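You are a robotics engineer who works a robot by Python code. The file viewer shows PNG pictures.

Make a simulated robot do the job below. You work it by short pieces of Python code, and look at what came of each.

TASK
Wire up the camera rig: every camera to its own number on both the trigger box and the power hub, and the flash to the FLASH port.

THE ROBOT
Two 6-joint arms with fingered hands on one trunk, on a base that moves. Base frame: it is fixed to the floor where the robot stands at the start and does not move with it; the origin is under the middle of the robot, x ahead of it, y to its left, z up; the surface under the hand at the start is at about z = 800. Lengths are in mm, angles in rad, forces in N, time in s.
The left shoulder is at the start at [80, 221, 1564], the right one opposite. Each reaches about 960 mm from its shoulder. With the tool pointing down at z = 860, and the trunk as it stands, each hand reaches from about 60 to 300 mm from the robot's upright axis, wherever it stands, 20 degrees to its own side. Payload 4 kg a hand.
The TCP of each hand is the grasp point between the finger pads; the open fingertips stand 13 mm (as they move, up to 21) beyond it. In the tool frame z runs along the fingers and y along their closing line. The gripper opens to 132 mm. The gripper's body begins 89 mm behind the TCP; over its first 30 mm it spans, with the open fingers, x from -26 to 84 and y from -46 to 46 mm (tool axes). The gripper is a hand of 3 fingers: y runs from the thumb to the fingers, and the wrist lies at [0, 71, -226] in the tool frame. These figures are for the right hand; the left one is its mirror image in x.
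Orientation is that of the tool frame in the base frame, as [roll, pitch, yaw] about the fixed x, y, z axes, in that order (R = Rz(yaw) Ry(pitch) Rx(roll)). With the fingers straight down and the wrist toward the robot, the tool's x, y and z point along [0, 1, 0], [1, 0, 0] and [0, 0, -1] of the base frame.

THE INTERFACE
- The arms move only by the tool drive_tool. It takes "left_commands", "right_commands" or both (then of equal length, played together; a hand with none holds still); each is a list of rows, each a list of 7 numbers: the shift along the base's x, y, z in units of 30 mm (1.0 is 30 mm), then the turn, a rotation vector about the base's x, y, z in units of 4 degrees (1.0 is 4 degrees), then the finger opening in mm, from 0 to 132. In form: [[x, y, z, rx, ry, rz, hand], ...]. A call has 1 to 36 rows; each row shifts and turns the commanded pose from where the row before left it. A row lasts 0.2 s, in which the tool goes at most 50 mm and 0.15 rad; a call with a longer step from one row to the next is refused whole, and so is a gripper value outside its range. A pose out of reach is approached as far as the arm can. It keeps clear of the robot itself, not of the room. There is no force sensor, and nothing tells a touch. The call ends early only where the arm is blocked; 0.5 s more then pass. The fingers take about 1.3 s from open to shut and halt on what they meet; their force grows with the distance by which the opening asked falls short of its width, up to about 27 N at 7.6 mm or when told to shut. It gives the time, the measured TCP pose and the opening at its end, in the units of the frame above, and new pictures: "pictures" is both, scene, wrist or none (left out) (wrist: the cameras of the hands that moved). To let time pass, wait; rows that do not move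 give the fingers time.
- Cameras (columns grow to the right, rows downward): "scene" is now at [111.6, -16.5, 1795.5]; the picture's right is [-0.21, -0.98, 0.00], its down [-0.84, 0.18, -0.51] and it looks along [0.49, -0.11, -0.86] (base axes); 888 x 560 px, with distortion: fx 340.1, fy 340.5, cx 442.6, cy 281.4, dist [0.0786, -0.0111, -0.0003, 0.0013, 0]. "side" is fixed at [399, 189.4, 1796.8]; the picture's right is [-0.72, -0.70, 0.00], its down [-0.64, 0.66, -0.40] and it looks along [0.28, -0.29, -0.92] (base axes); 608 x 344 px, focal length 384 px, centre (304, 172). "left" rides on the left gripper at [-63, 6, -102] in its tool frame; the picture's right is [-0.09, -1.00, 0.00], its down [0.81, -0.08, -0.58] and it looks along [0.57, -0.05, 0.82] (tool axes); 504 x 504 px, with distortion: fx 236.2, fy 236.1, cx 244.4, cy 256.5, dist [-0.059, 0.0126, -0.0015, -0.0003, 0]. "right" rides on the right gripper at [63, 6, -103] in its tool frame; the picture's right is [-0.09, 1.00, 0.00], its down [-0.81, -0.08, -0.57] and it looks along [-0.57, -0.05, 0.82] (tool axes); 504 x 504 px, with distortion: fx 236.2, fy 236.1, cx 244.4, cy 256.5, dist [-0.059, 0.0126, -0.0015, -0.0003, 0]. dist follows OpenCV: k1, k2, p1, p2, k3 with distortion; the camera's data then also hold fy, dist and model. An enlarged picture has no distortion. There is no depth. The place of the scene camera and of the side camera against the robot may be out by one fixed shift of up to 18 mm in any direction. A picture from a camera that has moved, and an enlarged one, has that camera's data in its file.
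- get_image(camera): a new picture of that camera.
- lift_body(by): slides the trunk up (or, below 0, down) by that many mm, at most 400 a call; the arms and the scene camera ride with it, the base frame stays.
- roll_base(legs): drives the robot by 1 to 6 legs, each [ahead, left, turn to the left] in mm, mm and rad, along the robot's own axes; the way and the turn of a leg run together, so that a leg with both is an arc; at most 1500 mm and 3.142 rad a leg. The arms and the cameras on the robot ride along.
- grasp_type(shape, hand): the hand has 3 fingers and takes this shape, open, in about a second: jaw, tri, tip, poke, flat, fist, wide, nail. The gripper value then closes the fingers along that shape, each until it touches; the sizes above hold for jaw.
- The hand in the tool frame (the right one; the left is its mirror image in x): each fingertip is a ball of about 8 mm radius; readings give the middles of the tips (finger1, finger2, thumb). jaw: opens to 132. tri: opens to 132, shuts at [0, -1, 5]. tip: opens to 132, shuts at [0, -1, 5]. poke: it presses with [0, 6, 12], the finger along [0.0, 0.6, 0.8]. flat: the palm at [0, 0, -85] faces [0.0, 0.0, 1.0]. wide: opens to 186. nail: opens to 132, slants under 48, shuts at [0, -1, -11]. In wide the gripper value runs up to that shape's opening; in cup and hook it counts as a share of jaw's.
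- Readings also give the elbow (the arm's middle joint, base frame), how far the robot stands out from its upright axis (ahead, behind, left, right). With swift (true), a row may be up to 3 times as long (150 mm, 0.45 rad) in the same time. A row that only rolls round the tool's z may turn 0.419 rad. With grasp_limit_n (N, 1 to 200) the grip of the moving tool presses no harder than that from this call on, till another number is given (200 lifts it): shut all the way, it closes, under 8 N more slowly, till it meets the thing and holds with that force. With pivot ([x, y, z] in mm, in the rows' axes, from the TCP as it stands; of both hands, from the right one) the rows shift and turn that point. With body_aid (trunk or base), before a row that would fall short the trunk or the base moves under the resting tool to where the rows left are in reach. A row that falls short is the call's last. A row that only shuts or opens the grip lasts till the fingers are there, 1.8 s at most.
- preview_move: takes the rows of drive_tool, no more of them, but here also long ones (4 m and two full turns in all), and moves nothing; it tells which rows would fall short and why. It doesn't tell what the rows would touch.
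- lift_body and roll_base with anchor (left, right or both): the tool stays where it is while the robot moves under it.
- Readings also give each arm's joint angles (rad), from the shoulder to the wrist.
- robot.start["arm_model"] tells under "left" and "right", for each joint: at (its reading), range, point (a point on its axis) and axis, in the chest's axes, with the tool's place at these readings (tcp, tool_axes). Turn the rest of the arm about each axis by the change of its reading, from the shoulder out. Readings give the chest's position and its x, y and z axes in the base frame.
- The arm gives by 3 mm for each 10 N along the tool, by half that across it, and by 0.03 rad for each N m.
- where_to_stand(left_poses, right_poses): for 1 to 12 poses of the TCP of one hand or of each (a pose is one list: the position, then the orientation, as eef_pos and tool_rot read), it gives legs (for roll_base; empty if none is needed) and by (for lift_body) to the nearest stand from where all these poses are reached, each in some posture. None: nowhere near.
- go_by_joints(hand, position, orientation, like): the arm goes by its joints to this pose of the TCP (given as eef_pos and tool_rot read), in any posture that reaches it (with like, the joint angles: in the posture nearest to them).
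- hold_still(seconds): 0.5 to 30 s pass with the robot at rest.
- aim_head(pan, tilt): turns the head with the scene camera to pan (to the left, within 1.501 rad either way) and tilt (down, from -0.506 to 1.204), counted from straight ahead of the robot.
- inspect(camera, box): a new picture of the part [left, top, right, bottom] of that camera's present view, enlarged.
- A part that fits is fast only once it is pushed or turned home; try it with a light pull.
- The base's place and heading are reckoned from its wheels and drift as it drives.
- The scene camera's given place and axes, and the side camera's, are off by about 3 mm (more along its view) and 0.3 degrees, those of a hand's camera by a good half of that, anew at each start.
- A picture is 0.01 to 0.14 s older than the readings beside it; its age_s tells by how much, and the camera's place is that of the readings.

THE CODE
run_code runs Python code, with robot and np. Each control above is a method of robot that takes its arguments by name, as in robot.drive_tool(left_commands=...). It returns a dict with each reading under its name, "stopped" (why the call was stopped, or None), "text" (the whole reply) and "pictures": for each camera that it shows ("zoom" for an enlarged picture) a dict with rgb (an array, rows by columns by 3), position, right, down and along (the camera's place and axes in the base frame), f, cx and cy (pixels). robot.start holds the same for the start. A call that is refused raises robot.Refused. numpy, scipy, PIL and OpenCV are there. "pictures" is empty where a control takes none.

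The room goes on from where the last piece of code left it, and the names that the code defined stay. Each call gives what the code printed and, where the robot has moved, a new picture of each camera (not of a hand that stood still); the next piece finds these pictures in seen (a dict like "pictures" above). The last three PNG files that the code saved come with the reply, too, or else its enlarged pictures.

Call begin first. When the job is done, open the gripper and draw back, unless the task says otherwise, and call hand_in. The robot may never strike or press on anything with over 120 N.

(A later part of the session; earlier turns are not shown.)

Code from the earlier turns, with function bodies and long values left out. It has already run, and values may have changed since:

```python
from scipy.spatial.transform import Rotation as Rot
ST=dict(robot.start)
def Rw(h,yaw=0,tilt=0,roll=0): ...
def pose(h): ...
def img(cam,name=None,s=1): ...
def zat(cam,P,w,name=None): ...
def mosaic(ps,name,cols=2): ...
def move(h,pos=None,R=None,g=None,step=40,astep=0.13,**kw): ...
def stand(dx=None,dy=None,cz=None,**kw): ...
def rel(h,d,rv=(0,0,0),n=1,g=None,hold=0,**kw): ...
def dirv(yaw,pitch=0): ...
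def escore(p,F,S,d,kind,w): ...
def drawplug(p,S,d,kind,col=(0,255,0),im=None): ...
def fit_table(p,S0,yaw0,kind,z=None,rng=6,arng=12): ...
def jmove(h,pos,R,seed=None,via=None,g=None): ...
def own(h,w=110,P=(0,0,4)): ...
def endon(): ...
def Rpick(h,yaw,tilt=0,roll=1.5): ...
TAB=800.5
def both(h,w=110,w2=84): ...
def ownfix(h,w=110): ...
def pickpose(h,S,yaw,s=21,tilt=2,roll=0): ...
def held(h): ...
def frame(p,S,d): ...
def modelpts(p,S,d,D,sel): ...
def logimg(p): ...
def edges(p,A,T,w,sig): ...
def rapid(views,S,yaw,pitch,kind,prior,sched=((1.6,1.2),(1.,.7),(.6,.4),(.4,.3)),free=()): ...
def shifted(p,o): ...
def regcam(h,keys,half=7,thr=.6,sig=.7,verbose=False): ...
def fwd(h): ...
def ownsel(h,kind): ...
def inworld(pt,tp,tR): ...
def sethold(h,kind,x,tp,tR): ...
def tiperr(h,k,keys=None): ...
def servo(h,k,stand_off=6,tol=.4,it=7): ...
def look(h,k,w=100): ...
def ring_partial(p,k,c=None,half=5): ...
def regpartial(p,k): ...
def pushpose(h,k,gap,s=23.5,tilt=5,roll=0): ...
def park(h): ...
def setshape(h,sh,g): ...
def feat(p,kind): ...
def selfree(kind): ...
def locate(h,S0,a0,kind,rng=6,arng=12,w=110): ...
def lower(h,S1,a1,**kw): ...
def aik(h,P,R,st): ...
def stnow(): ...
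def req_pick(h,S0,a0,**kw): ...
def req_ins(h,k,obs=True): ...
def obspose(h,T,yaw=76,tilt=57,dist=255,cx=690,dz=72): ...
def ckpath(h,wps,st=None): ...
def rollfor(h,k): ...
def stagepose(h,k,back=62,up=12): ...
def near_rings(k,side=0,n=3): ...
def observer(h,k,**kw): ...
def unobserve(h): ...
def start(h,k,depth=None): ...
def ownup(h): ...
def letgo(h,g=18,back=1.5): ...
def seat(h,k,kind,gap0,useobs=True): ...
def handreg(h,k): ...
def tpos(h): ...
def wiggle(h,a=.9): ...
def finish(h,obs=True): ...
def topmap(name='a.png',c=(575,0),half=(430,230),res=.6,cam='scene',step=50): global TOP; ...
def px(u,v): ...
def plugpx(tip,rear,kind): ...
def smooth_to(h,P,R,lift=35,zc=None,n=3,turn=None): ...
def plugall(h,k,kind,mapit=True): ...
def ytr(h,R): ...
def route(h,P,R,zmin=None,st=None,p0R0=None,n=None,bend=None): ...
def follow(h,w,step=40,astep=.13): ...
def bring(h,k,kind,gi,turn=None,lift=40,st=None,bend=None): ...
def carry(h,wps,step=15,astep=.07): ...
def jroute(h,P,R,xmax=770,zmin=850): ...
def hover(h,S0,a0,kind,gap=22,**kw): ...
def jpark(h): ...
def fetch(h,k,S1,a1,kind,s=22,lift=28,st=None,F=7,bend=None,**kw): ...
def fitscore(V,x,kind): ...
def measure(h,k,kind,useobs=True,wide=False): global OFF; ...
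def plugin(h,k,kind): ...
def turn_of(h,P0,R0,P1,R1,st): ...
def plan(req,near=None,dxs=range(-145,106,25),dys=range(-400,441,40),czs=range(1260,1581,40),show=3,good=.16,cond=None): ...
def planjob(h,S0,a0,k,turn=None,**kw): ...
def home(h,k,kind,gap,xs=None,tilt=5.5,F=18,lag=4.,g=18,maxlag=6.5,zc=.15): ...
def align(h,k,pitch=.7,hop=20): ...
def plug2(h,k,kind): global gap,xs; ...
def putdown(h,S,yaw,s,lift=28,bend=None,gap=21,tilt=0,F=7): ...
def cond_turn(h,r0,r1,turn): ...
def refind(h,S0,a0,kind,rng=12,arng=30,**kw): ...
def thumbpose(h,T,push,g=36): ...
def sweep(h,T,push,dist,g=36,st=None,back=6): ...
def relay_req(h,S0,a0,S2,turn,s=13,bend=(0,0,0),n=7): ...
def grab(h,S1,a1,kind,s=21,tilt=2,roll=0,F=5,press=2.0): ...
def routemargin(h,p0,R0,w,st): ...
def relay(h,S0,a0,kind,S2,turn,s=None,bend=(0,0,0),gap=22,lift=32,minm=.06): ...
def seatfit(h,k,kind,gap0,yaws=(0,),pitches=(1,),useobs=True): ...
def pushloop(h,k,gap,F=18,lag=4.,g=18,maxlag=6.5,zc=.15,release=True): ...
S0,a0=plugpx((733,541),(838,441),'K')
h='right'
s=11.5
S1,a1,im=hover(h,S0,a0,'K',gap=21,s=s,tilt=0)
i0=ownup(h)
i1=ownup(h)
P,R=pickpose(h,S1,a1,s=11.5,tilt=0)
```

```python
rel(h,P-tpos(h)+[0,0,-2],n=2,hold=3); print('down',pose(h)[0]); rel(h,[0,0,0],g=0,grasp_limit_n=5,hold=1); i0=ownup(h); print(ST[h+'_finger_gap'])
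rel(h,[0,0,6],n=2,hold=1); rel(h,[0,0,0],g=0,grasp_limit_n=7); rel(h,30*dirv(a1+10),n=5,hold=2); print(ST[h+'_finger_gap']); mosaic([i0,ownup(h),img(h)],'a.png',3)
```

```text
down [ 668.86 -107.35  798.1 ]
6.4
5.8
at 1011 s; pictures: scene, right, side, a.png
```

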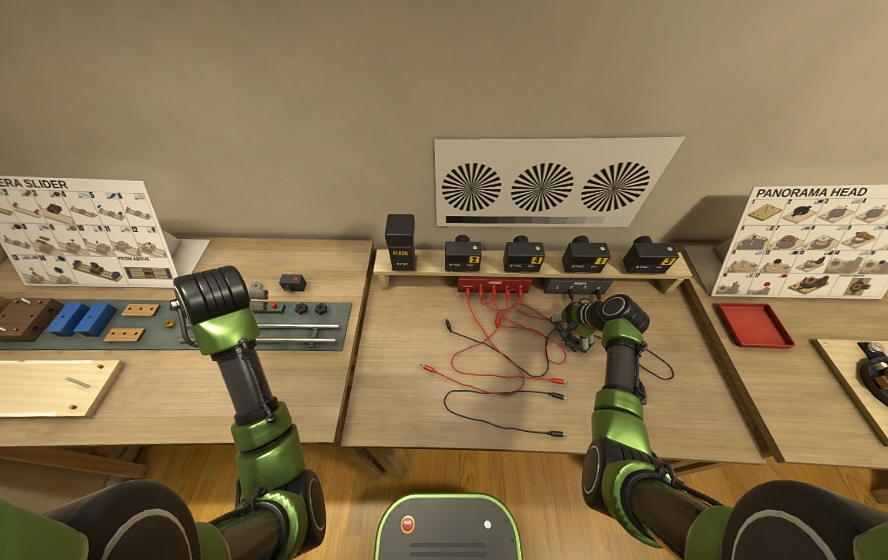

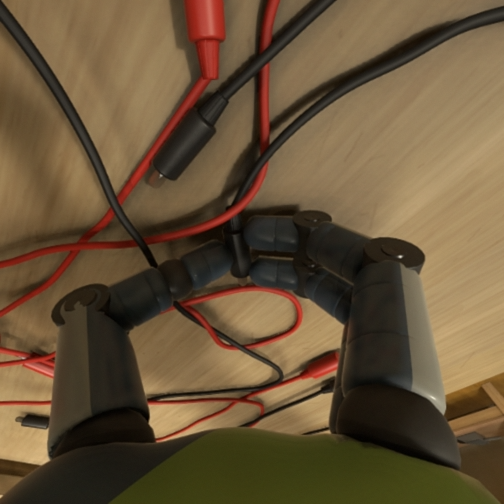

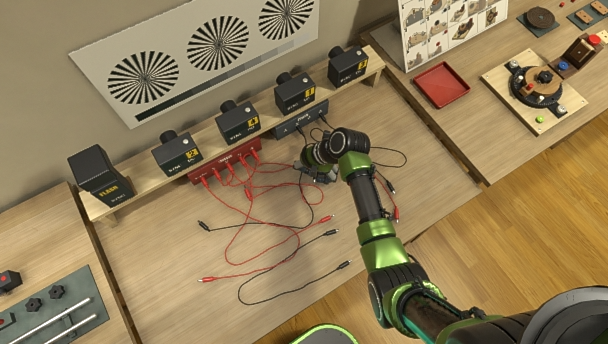

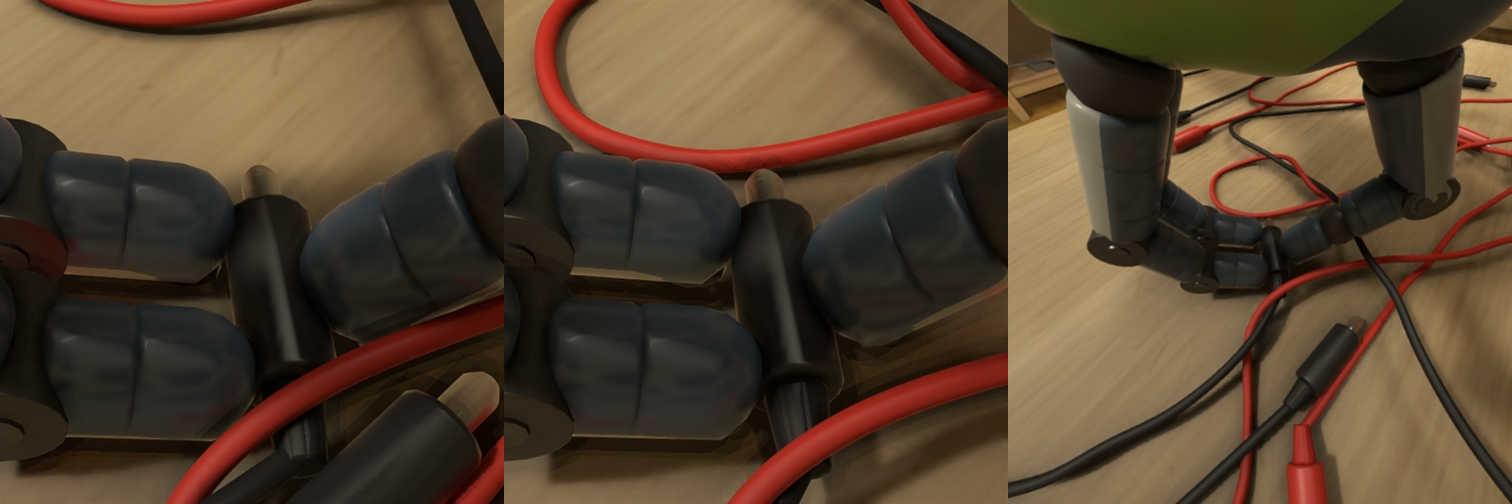

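```python
ok=putdown(h,(555,-122),a1-48,11.5,lift=22,bend=(-10,-12,0)); print(ok); i0=img(h)
if ok: rel(h,[0,0,50],n=4); jpark(h); topmap('c.png',c=(600,-130),half=(280,230),res=.33)
```

```text
carried to [645.42 -91.09 821.2 ] 5.8
turn -48
carried to [ 556.77 -139.28  799.  ] 5.8
True
at 1036 s; pictures: scene, right, side, c.png
```

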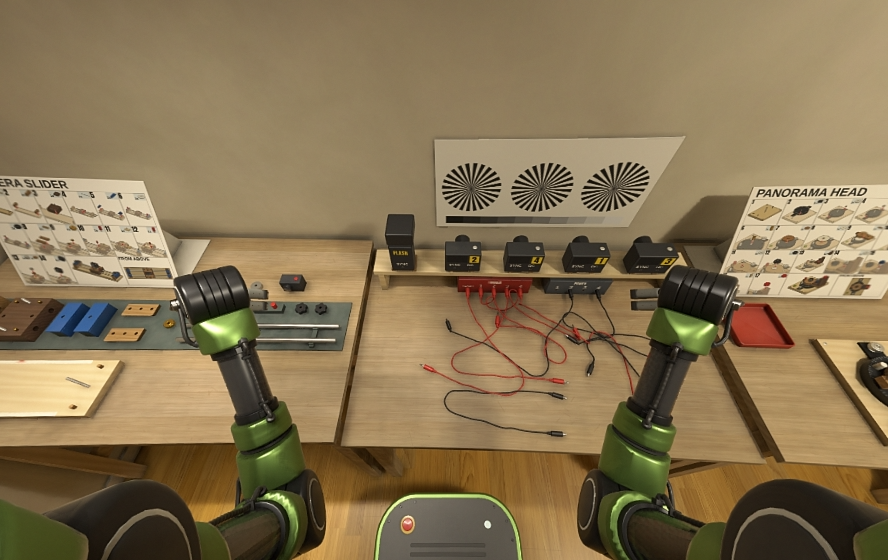

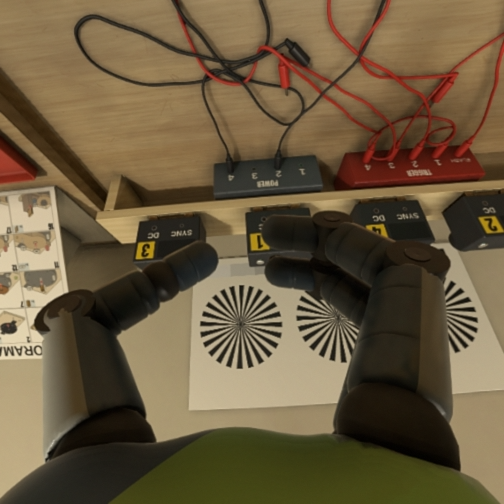

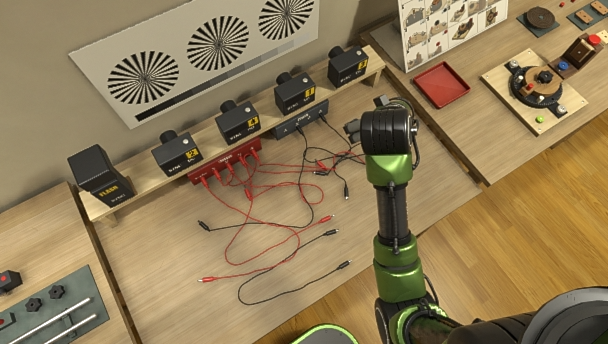

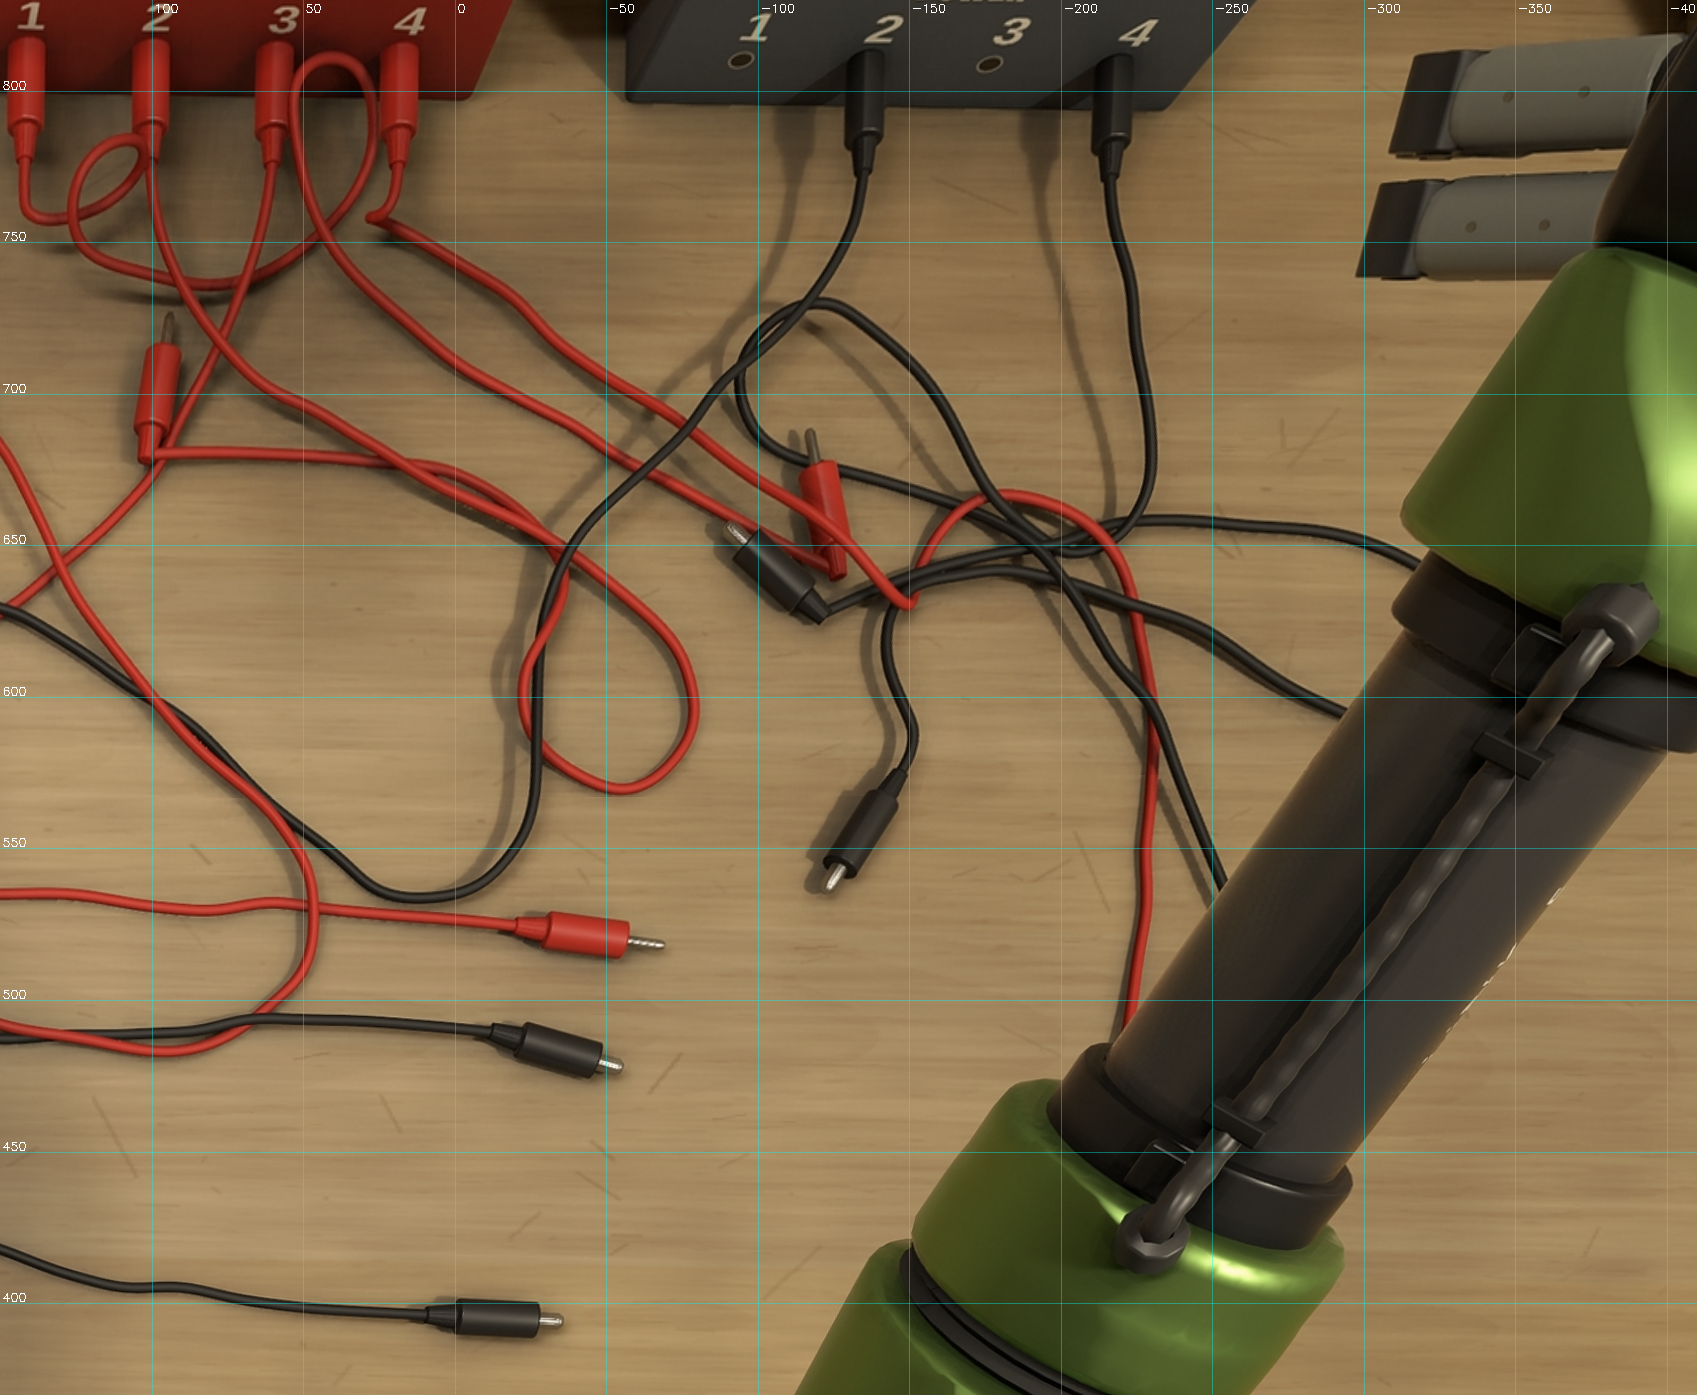

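```python
mosaic([zat('right',np.array([650,-170,806.]),150),zat('side',np.array([650,-170,806.]),70)],'a.png')
```

```text
at 1036 s; pictures: a.png
```

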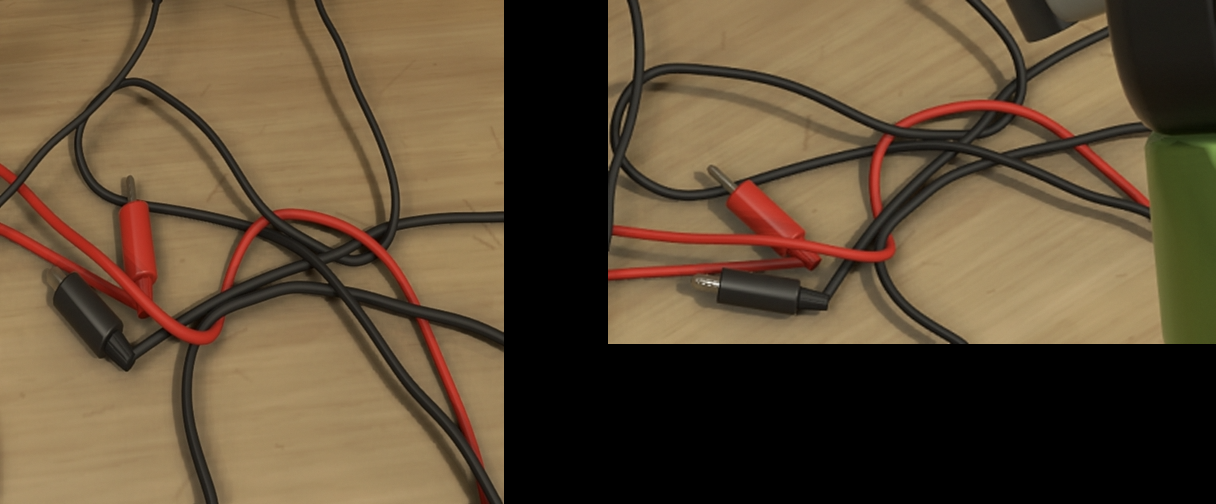

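```python
S0,a0=plugpx((728,523),(826,617),'K'); print(S0,a0)
h='right'; rp=req_pick(h,S0,a0,s=9)+req_pick(h,np.array([622.,-88]),92); ri=req_ins(h,'p3')
st,m=plan(rp+ri,cond=lambda st:(lambda t:t is not None and abs(t+92)<30)(turn_of(h,*rp[2][1:],*ri[0][1:],st)))
if m>.05:
    stand(*st); S1,a1,im=hover(h,S0,a0,'K',gap=21,s=9,tilt=0); mosaic([im,img(h)],'a.png')
```

```text
[ 654.51 -100.73] 46.193489423982086
plan [(0.16, [105, -40, 1380]), (0.12, [105, 0, 1420]), (0.13, [105, -80, 1380])]
base [108.48 -30.88   0.01] chest [ 106.96  -32.77 1381.9 ]
path 0.3 [-0.44  0.19  0.    1.5  -0.65 -1.44 -1.93]
found [656.15 -94.32 806.1 ] 46.8 0.9090909090909091
at 1044 s; pictures: scene, right, left, side, a.png
```

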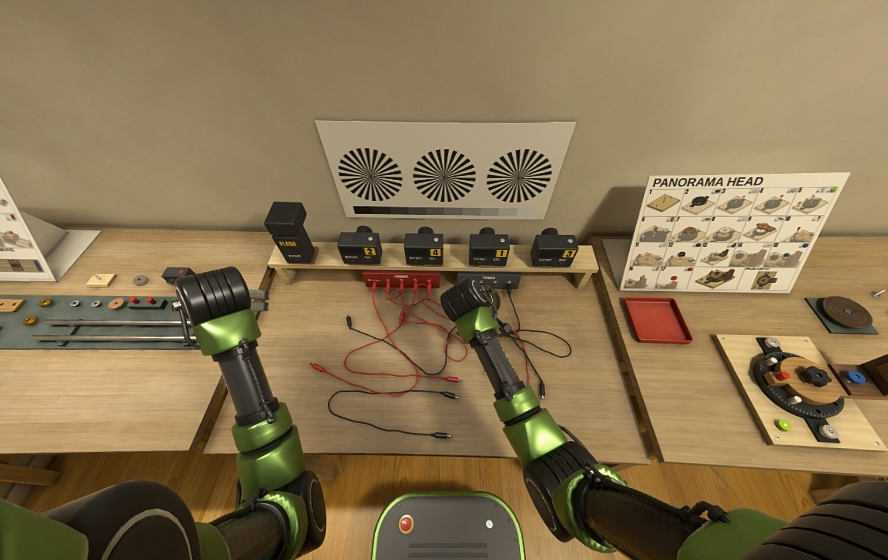

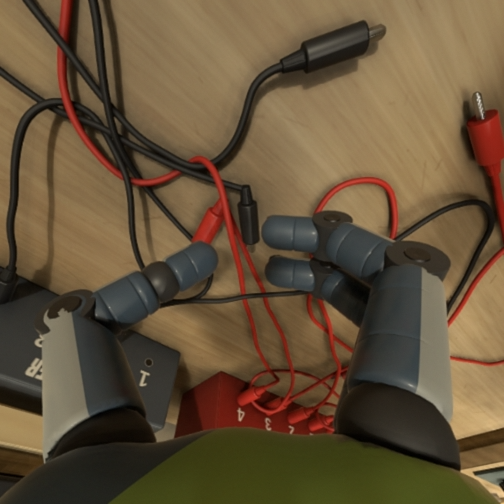

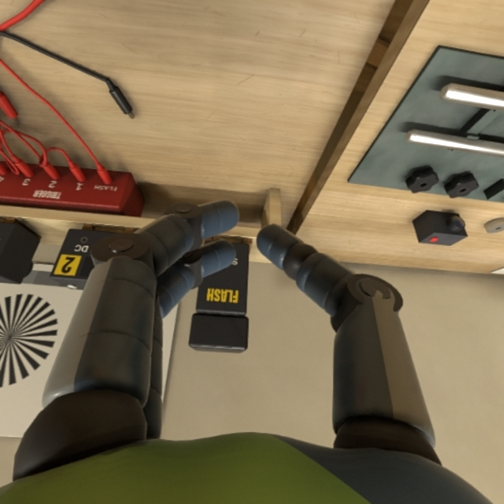

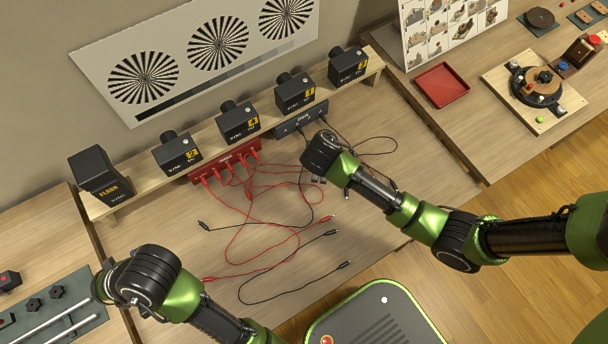

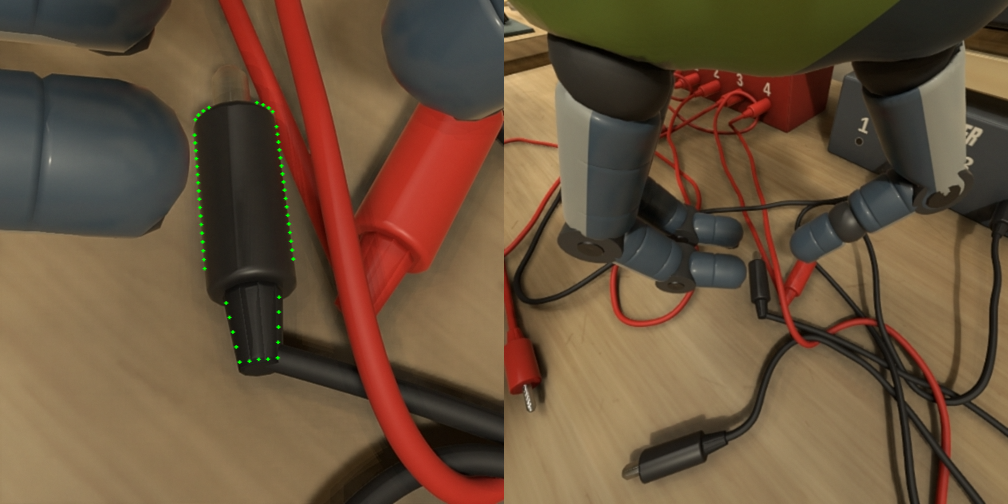

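```python
setshape(h,'jaw',12); R=Rw(h,a1,0); c=S1-8*dirv(a1); P=c-R@[0,-.5,4.4]; P[2]=TAB+4.6+8+4.4
move(h,P+[0,0,14],R,g=12,step=15); rel(h,[0,0,0],hold=2); i0=ownup(h)
rel(h,P-tpos(h),n=4,hold=3); i1=ownup(h); print(tpos(h)-P)
K=S1-36*dirv(a1); p0,R0=pose(h)
for t in (.33,.67,1):
    Rz=Rot.from_euler('z',46*t,degrees=True).as_matrix(); q=K+Rz@(P-K)+np.array([-9,3,0])*t; q[2]=P[2]; move(h,q,Rz@R0,step=4,astep=.08)
rel(h,[0,0,0],hold=2); i2=ownup(h); rel(h,[0,0,0],g=18,hold=1); rel(h,[0,0,36],n=4,hold=2); mosaic([i0,i1,i2,ownup(h),img(h)],'a.png',3)
```

```text
[0.8  0.26 0.97]
at 1058 s; pictures: scene, right, side, a.png
```

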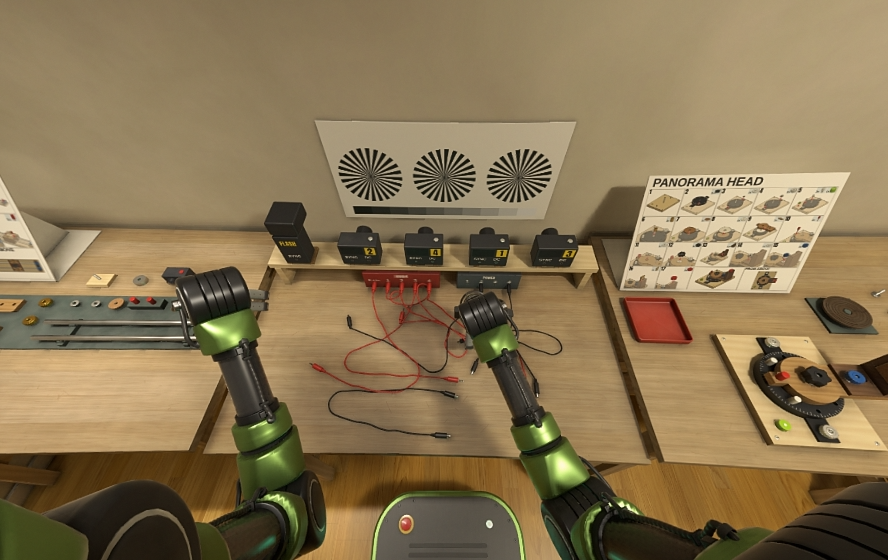

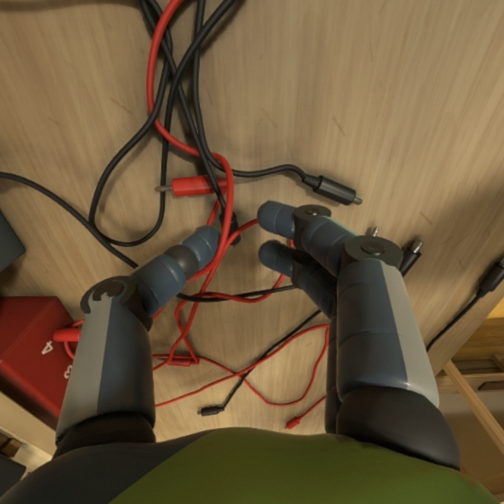

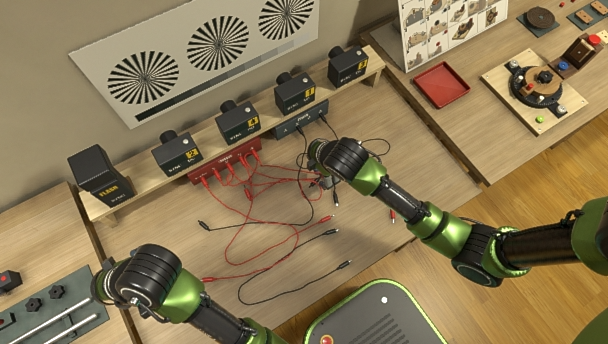

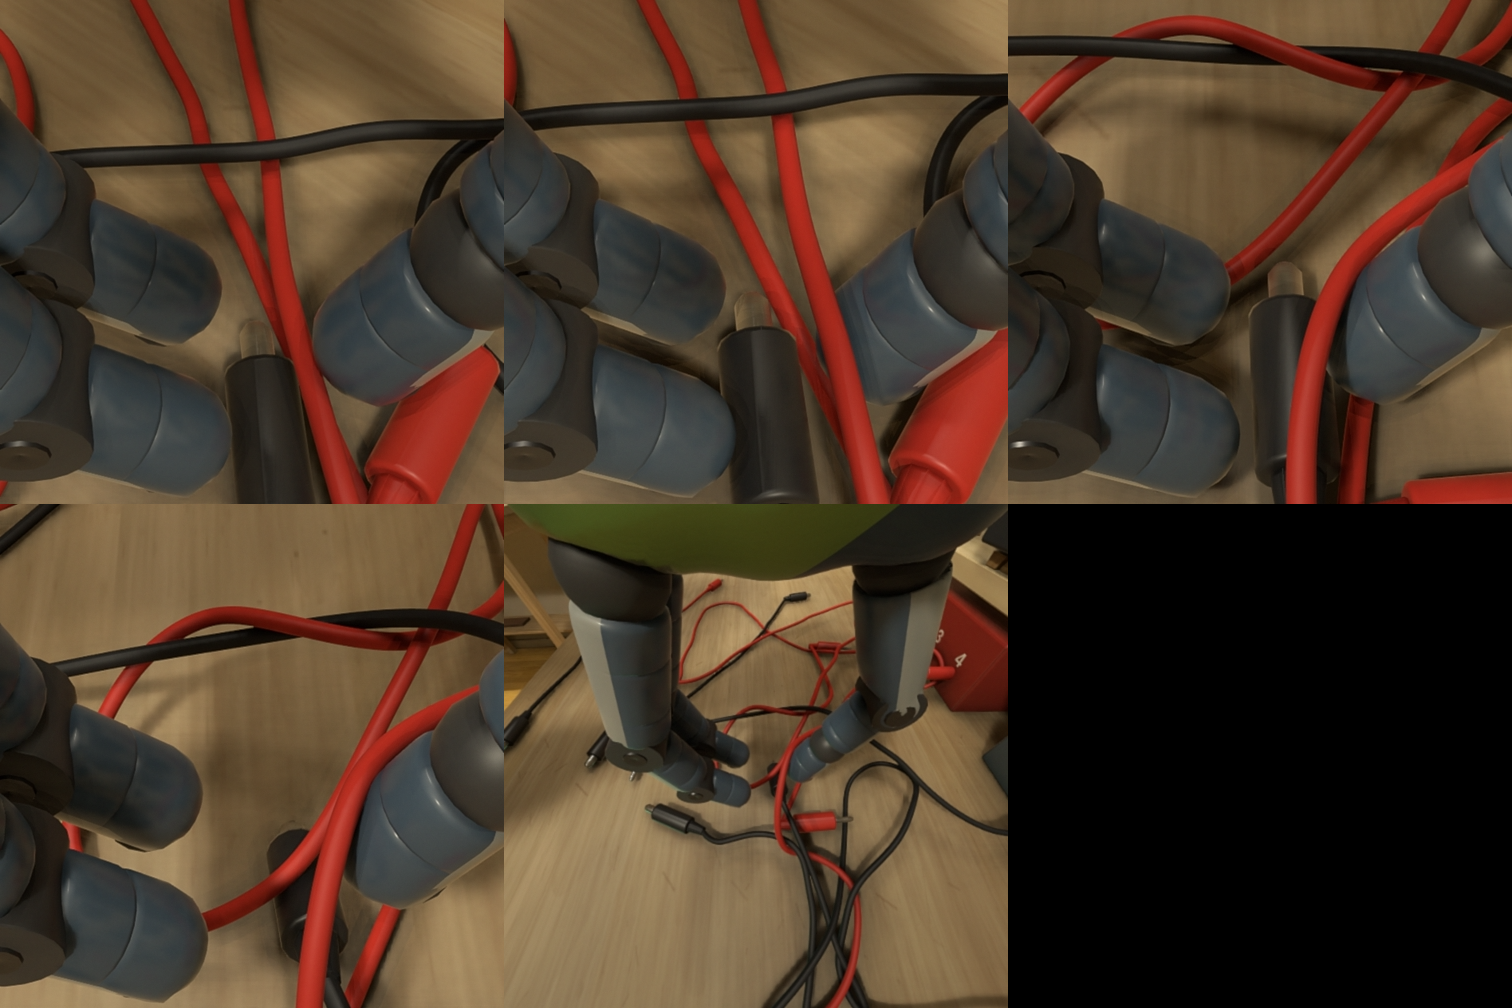

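```python
c=np.array([625,-110,815.]); print(pose(h)[0])
mosaic([zat('right',c,220),zat('left',c,110),zat('side',c,90)],'a.png',3)
```

```text
[620.11 -88.09 853.3 ]
at 1062 s; pictures: a.png
```

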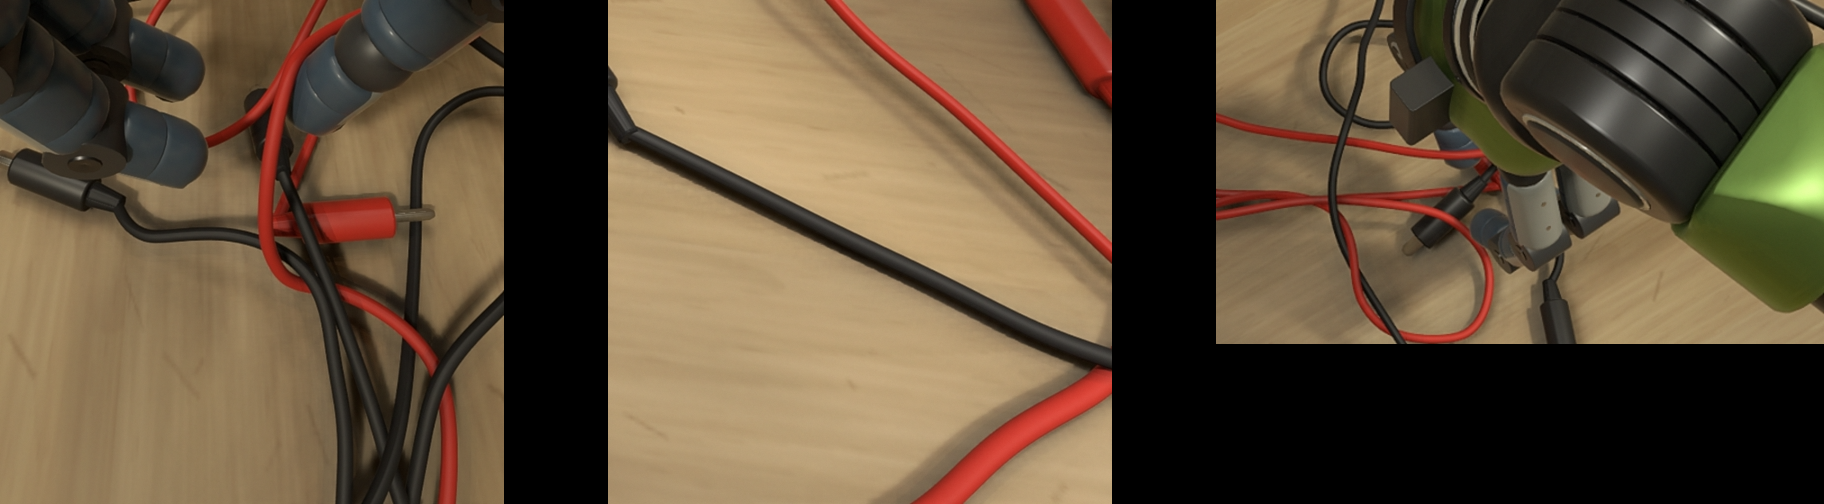

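```python
rel(h,[0,0,0],g=3,grasp_limit_n=5,hold=1)
o='left'; P,R=obspose(o,np.array([620,-100,820.]),yaw=80,tilt=50,dist=270,cx=585,dz=95); print(ckpath(o,[(P+[-40,60,50],Rw(o,-50,42)),(P,R)]))
setshape(o,'jaw',100); move(o,P+[-40,60,50],Rw(o,-50,42),g=100); move(o,P,R,g=100); rel(o,[0,0,0],hold=2)
mosaic([zat('left',c,170),zat('right',c,220)],'a.png',2)
```

```text
(-0.11, array([ 0.07, -0.14,  0.  ,  1.93,  0.68, -0.96, -2.85]))
at 1071 s; pictures: scene, right, left, side, a.png
```

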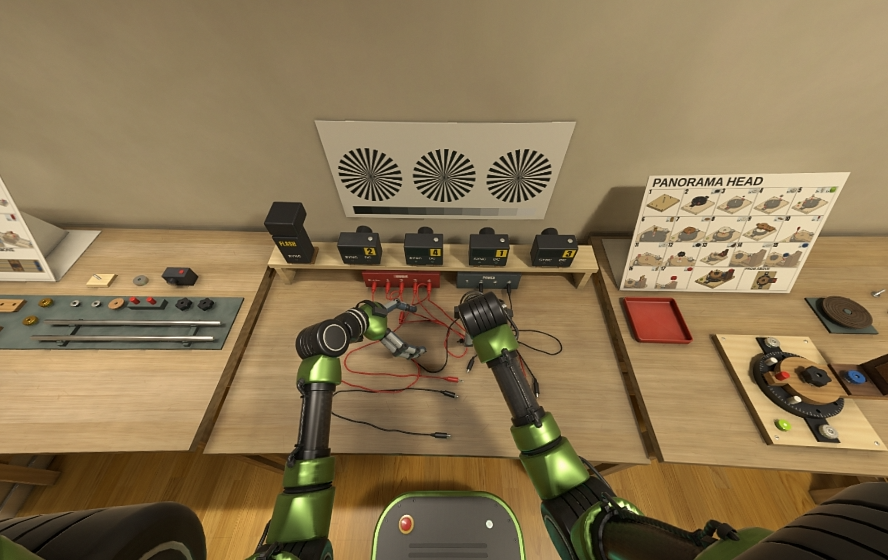

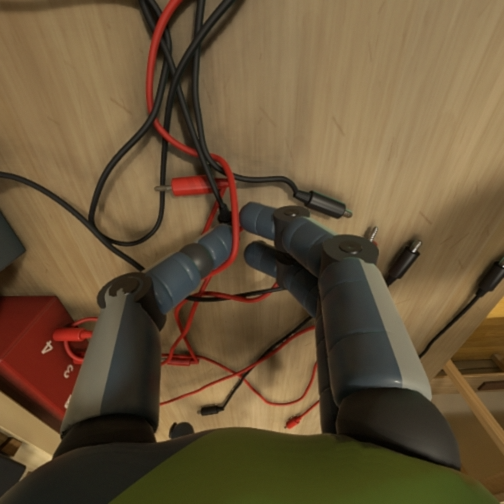

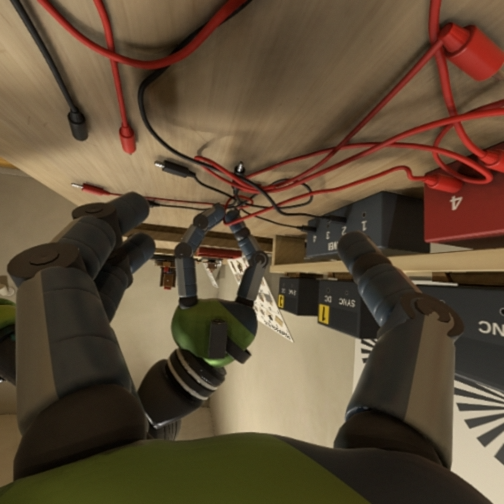

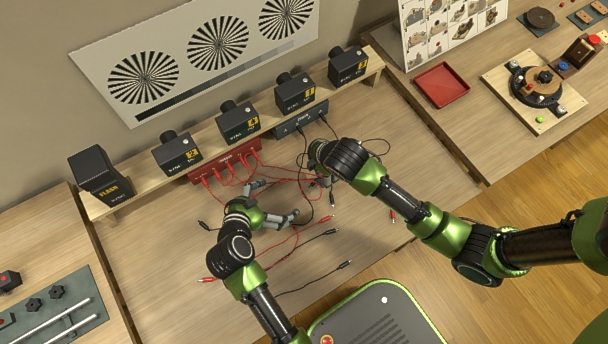

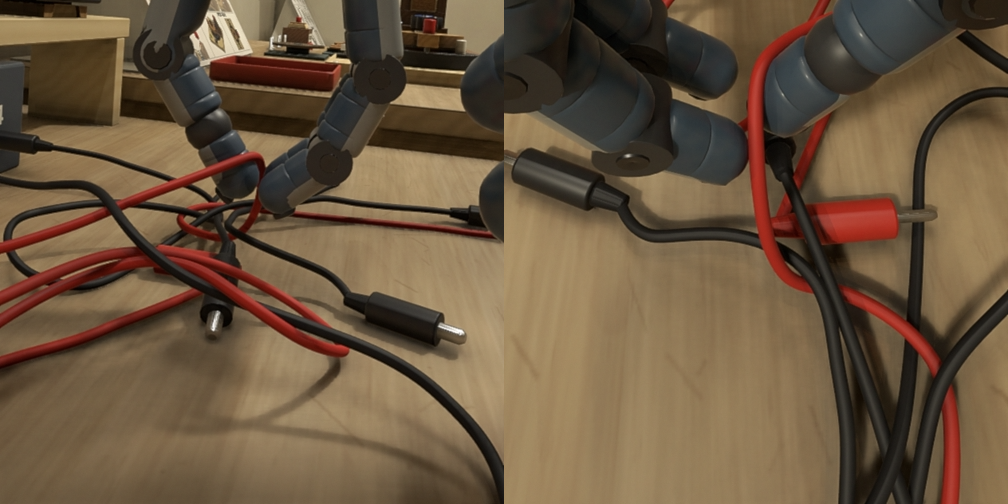

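```python
ims=[]
for d in ([0,-15,12],[0,-15,12]):
    rel(h,d,n=4,hold=2); ims+=[zat('left',c+[0,0,10],170),zat('right',c,260)]
mosaic(ims,'a.png',2)
```

```text
at 1074 s; pictures: scene, right, side, a.png
```

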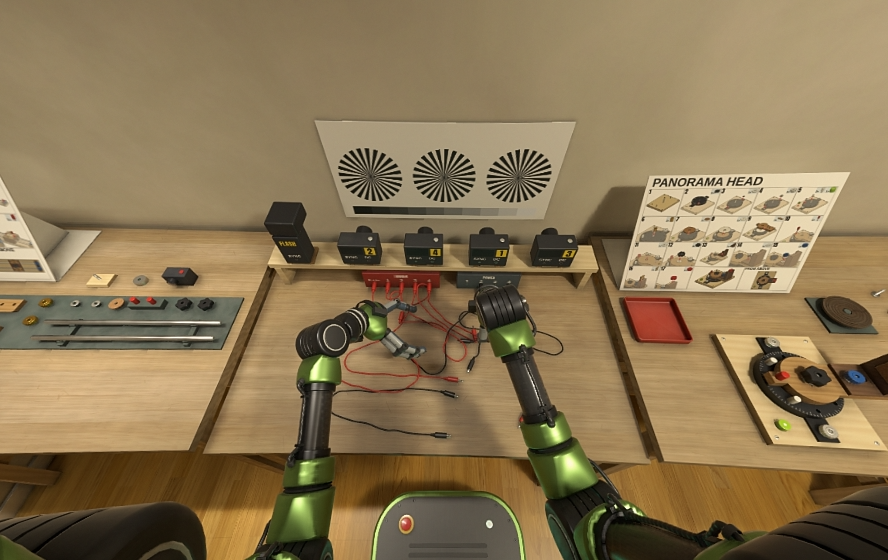

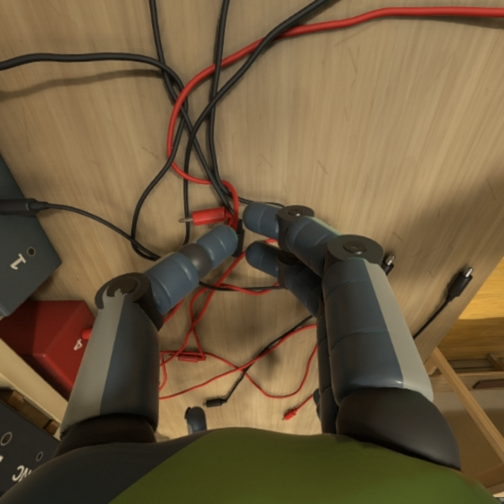

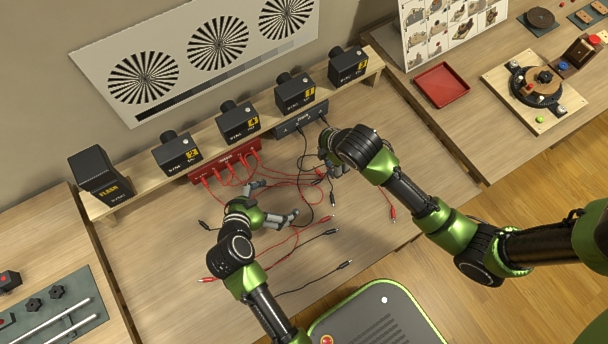

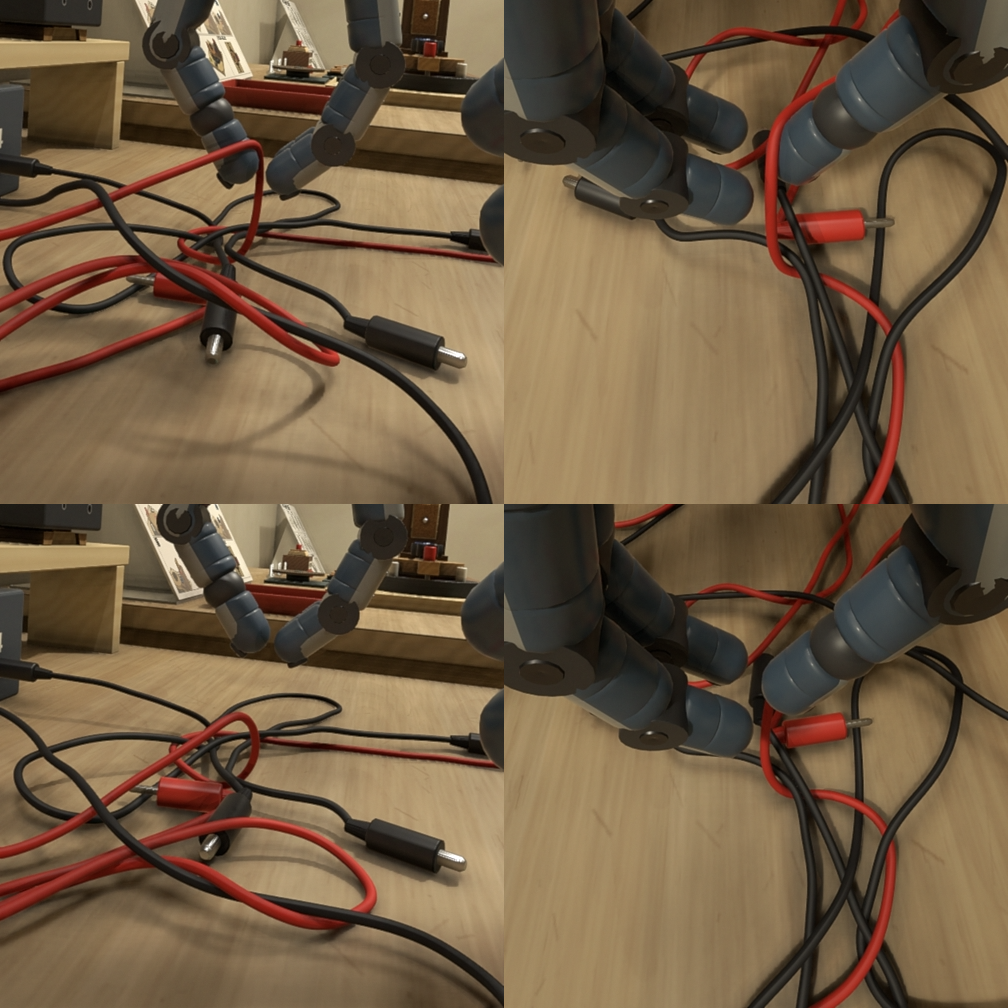

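```python
rel(h,[0,0,30],n=2); jpark('right'); move('left',pose('left')[0]+[-40,60,50],Rw('left',-50,42),g=10); park('left'); topmap('c.png',c=(600,-130),half=(280,230),res=.33)
```

```text
at 1084 s; pictures: scene, right, left, side, c.png
```

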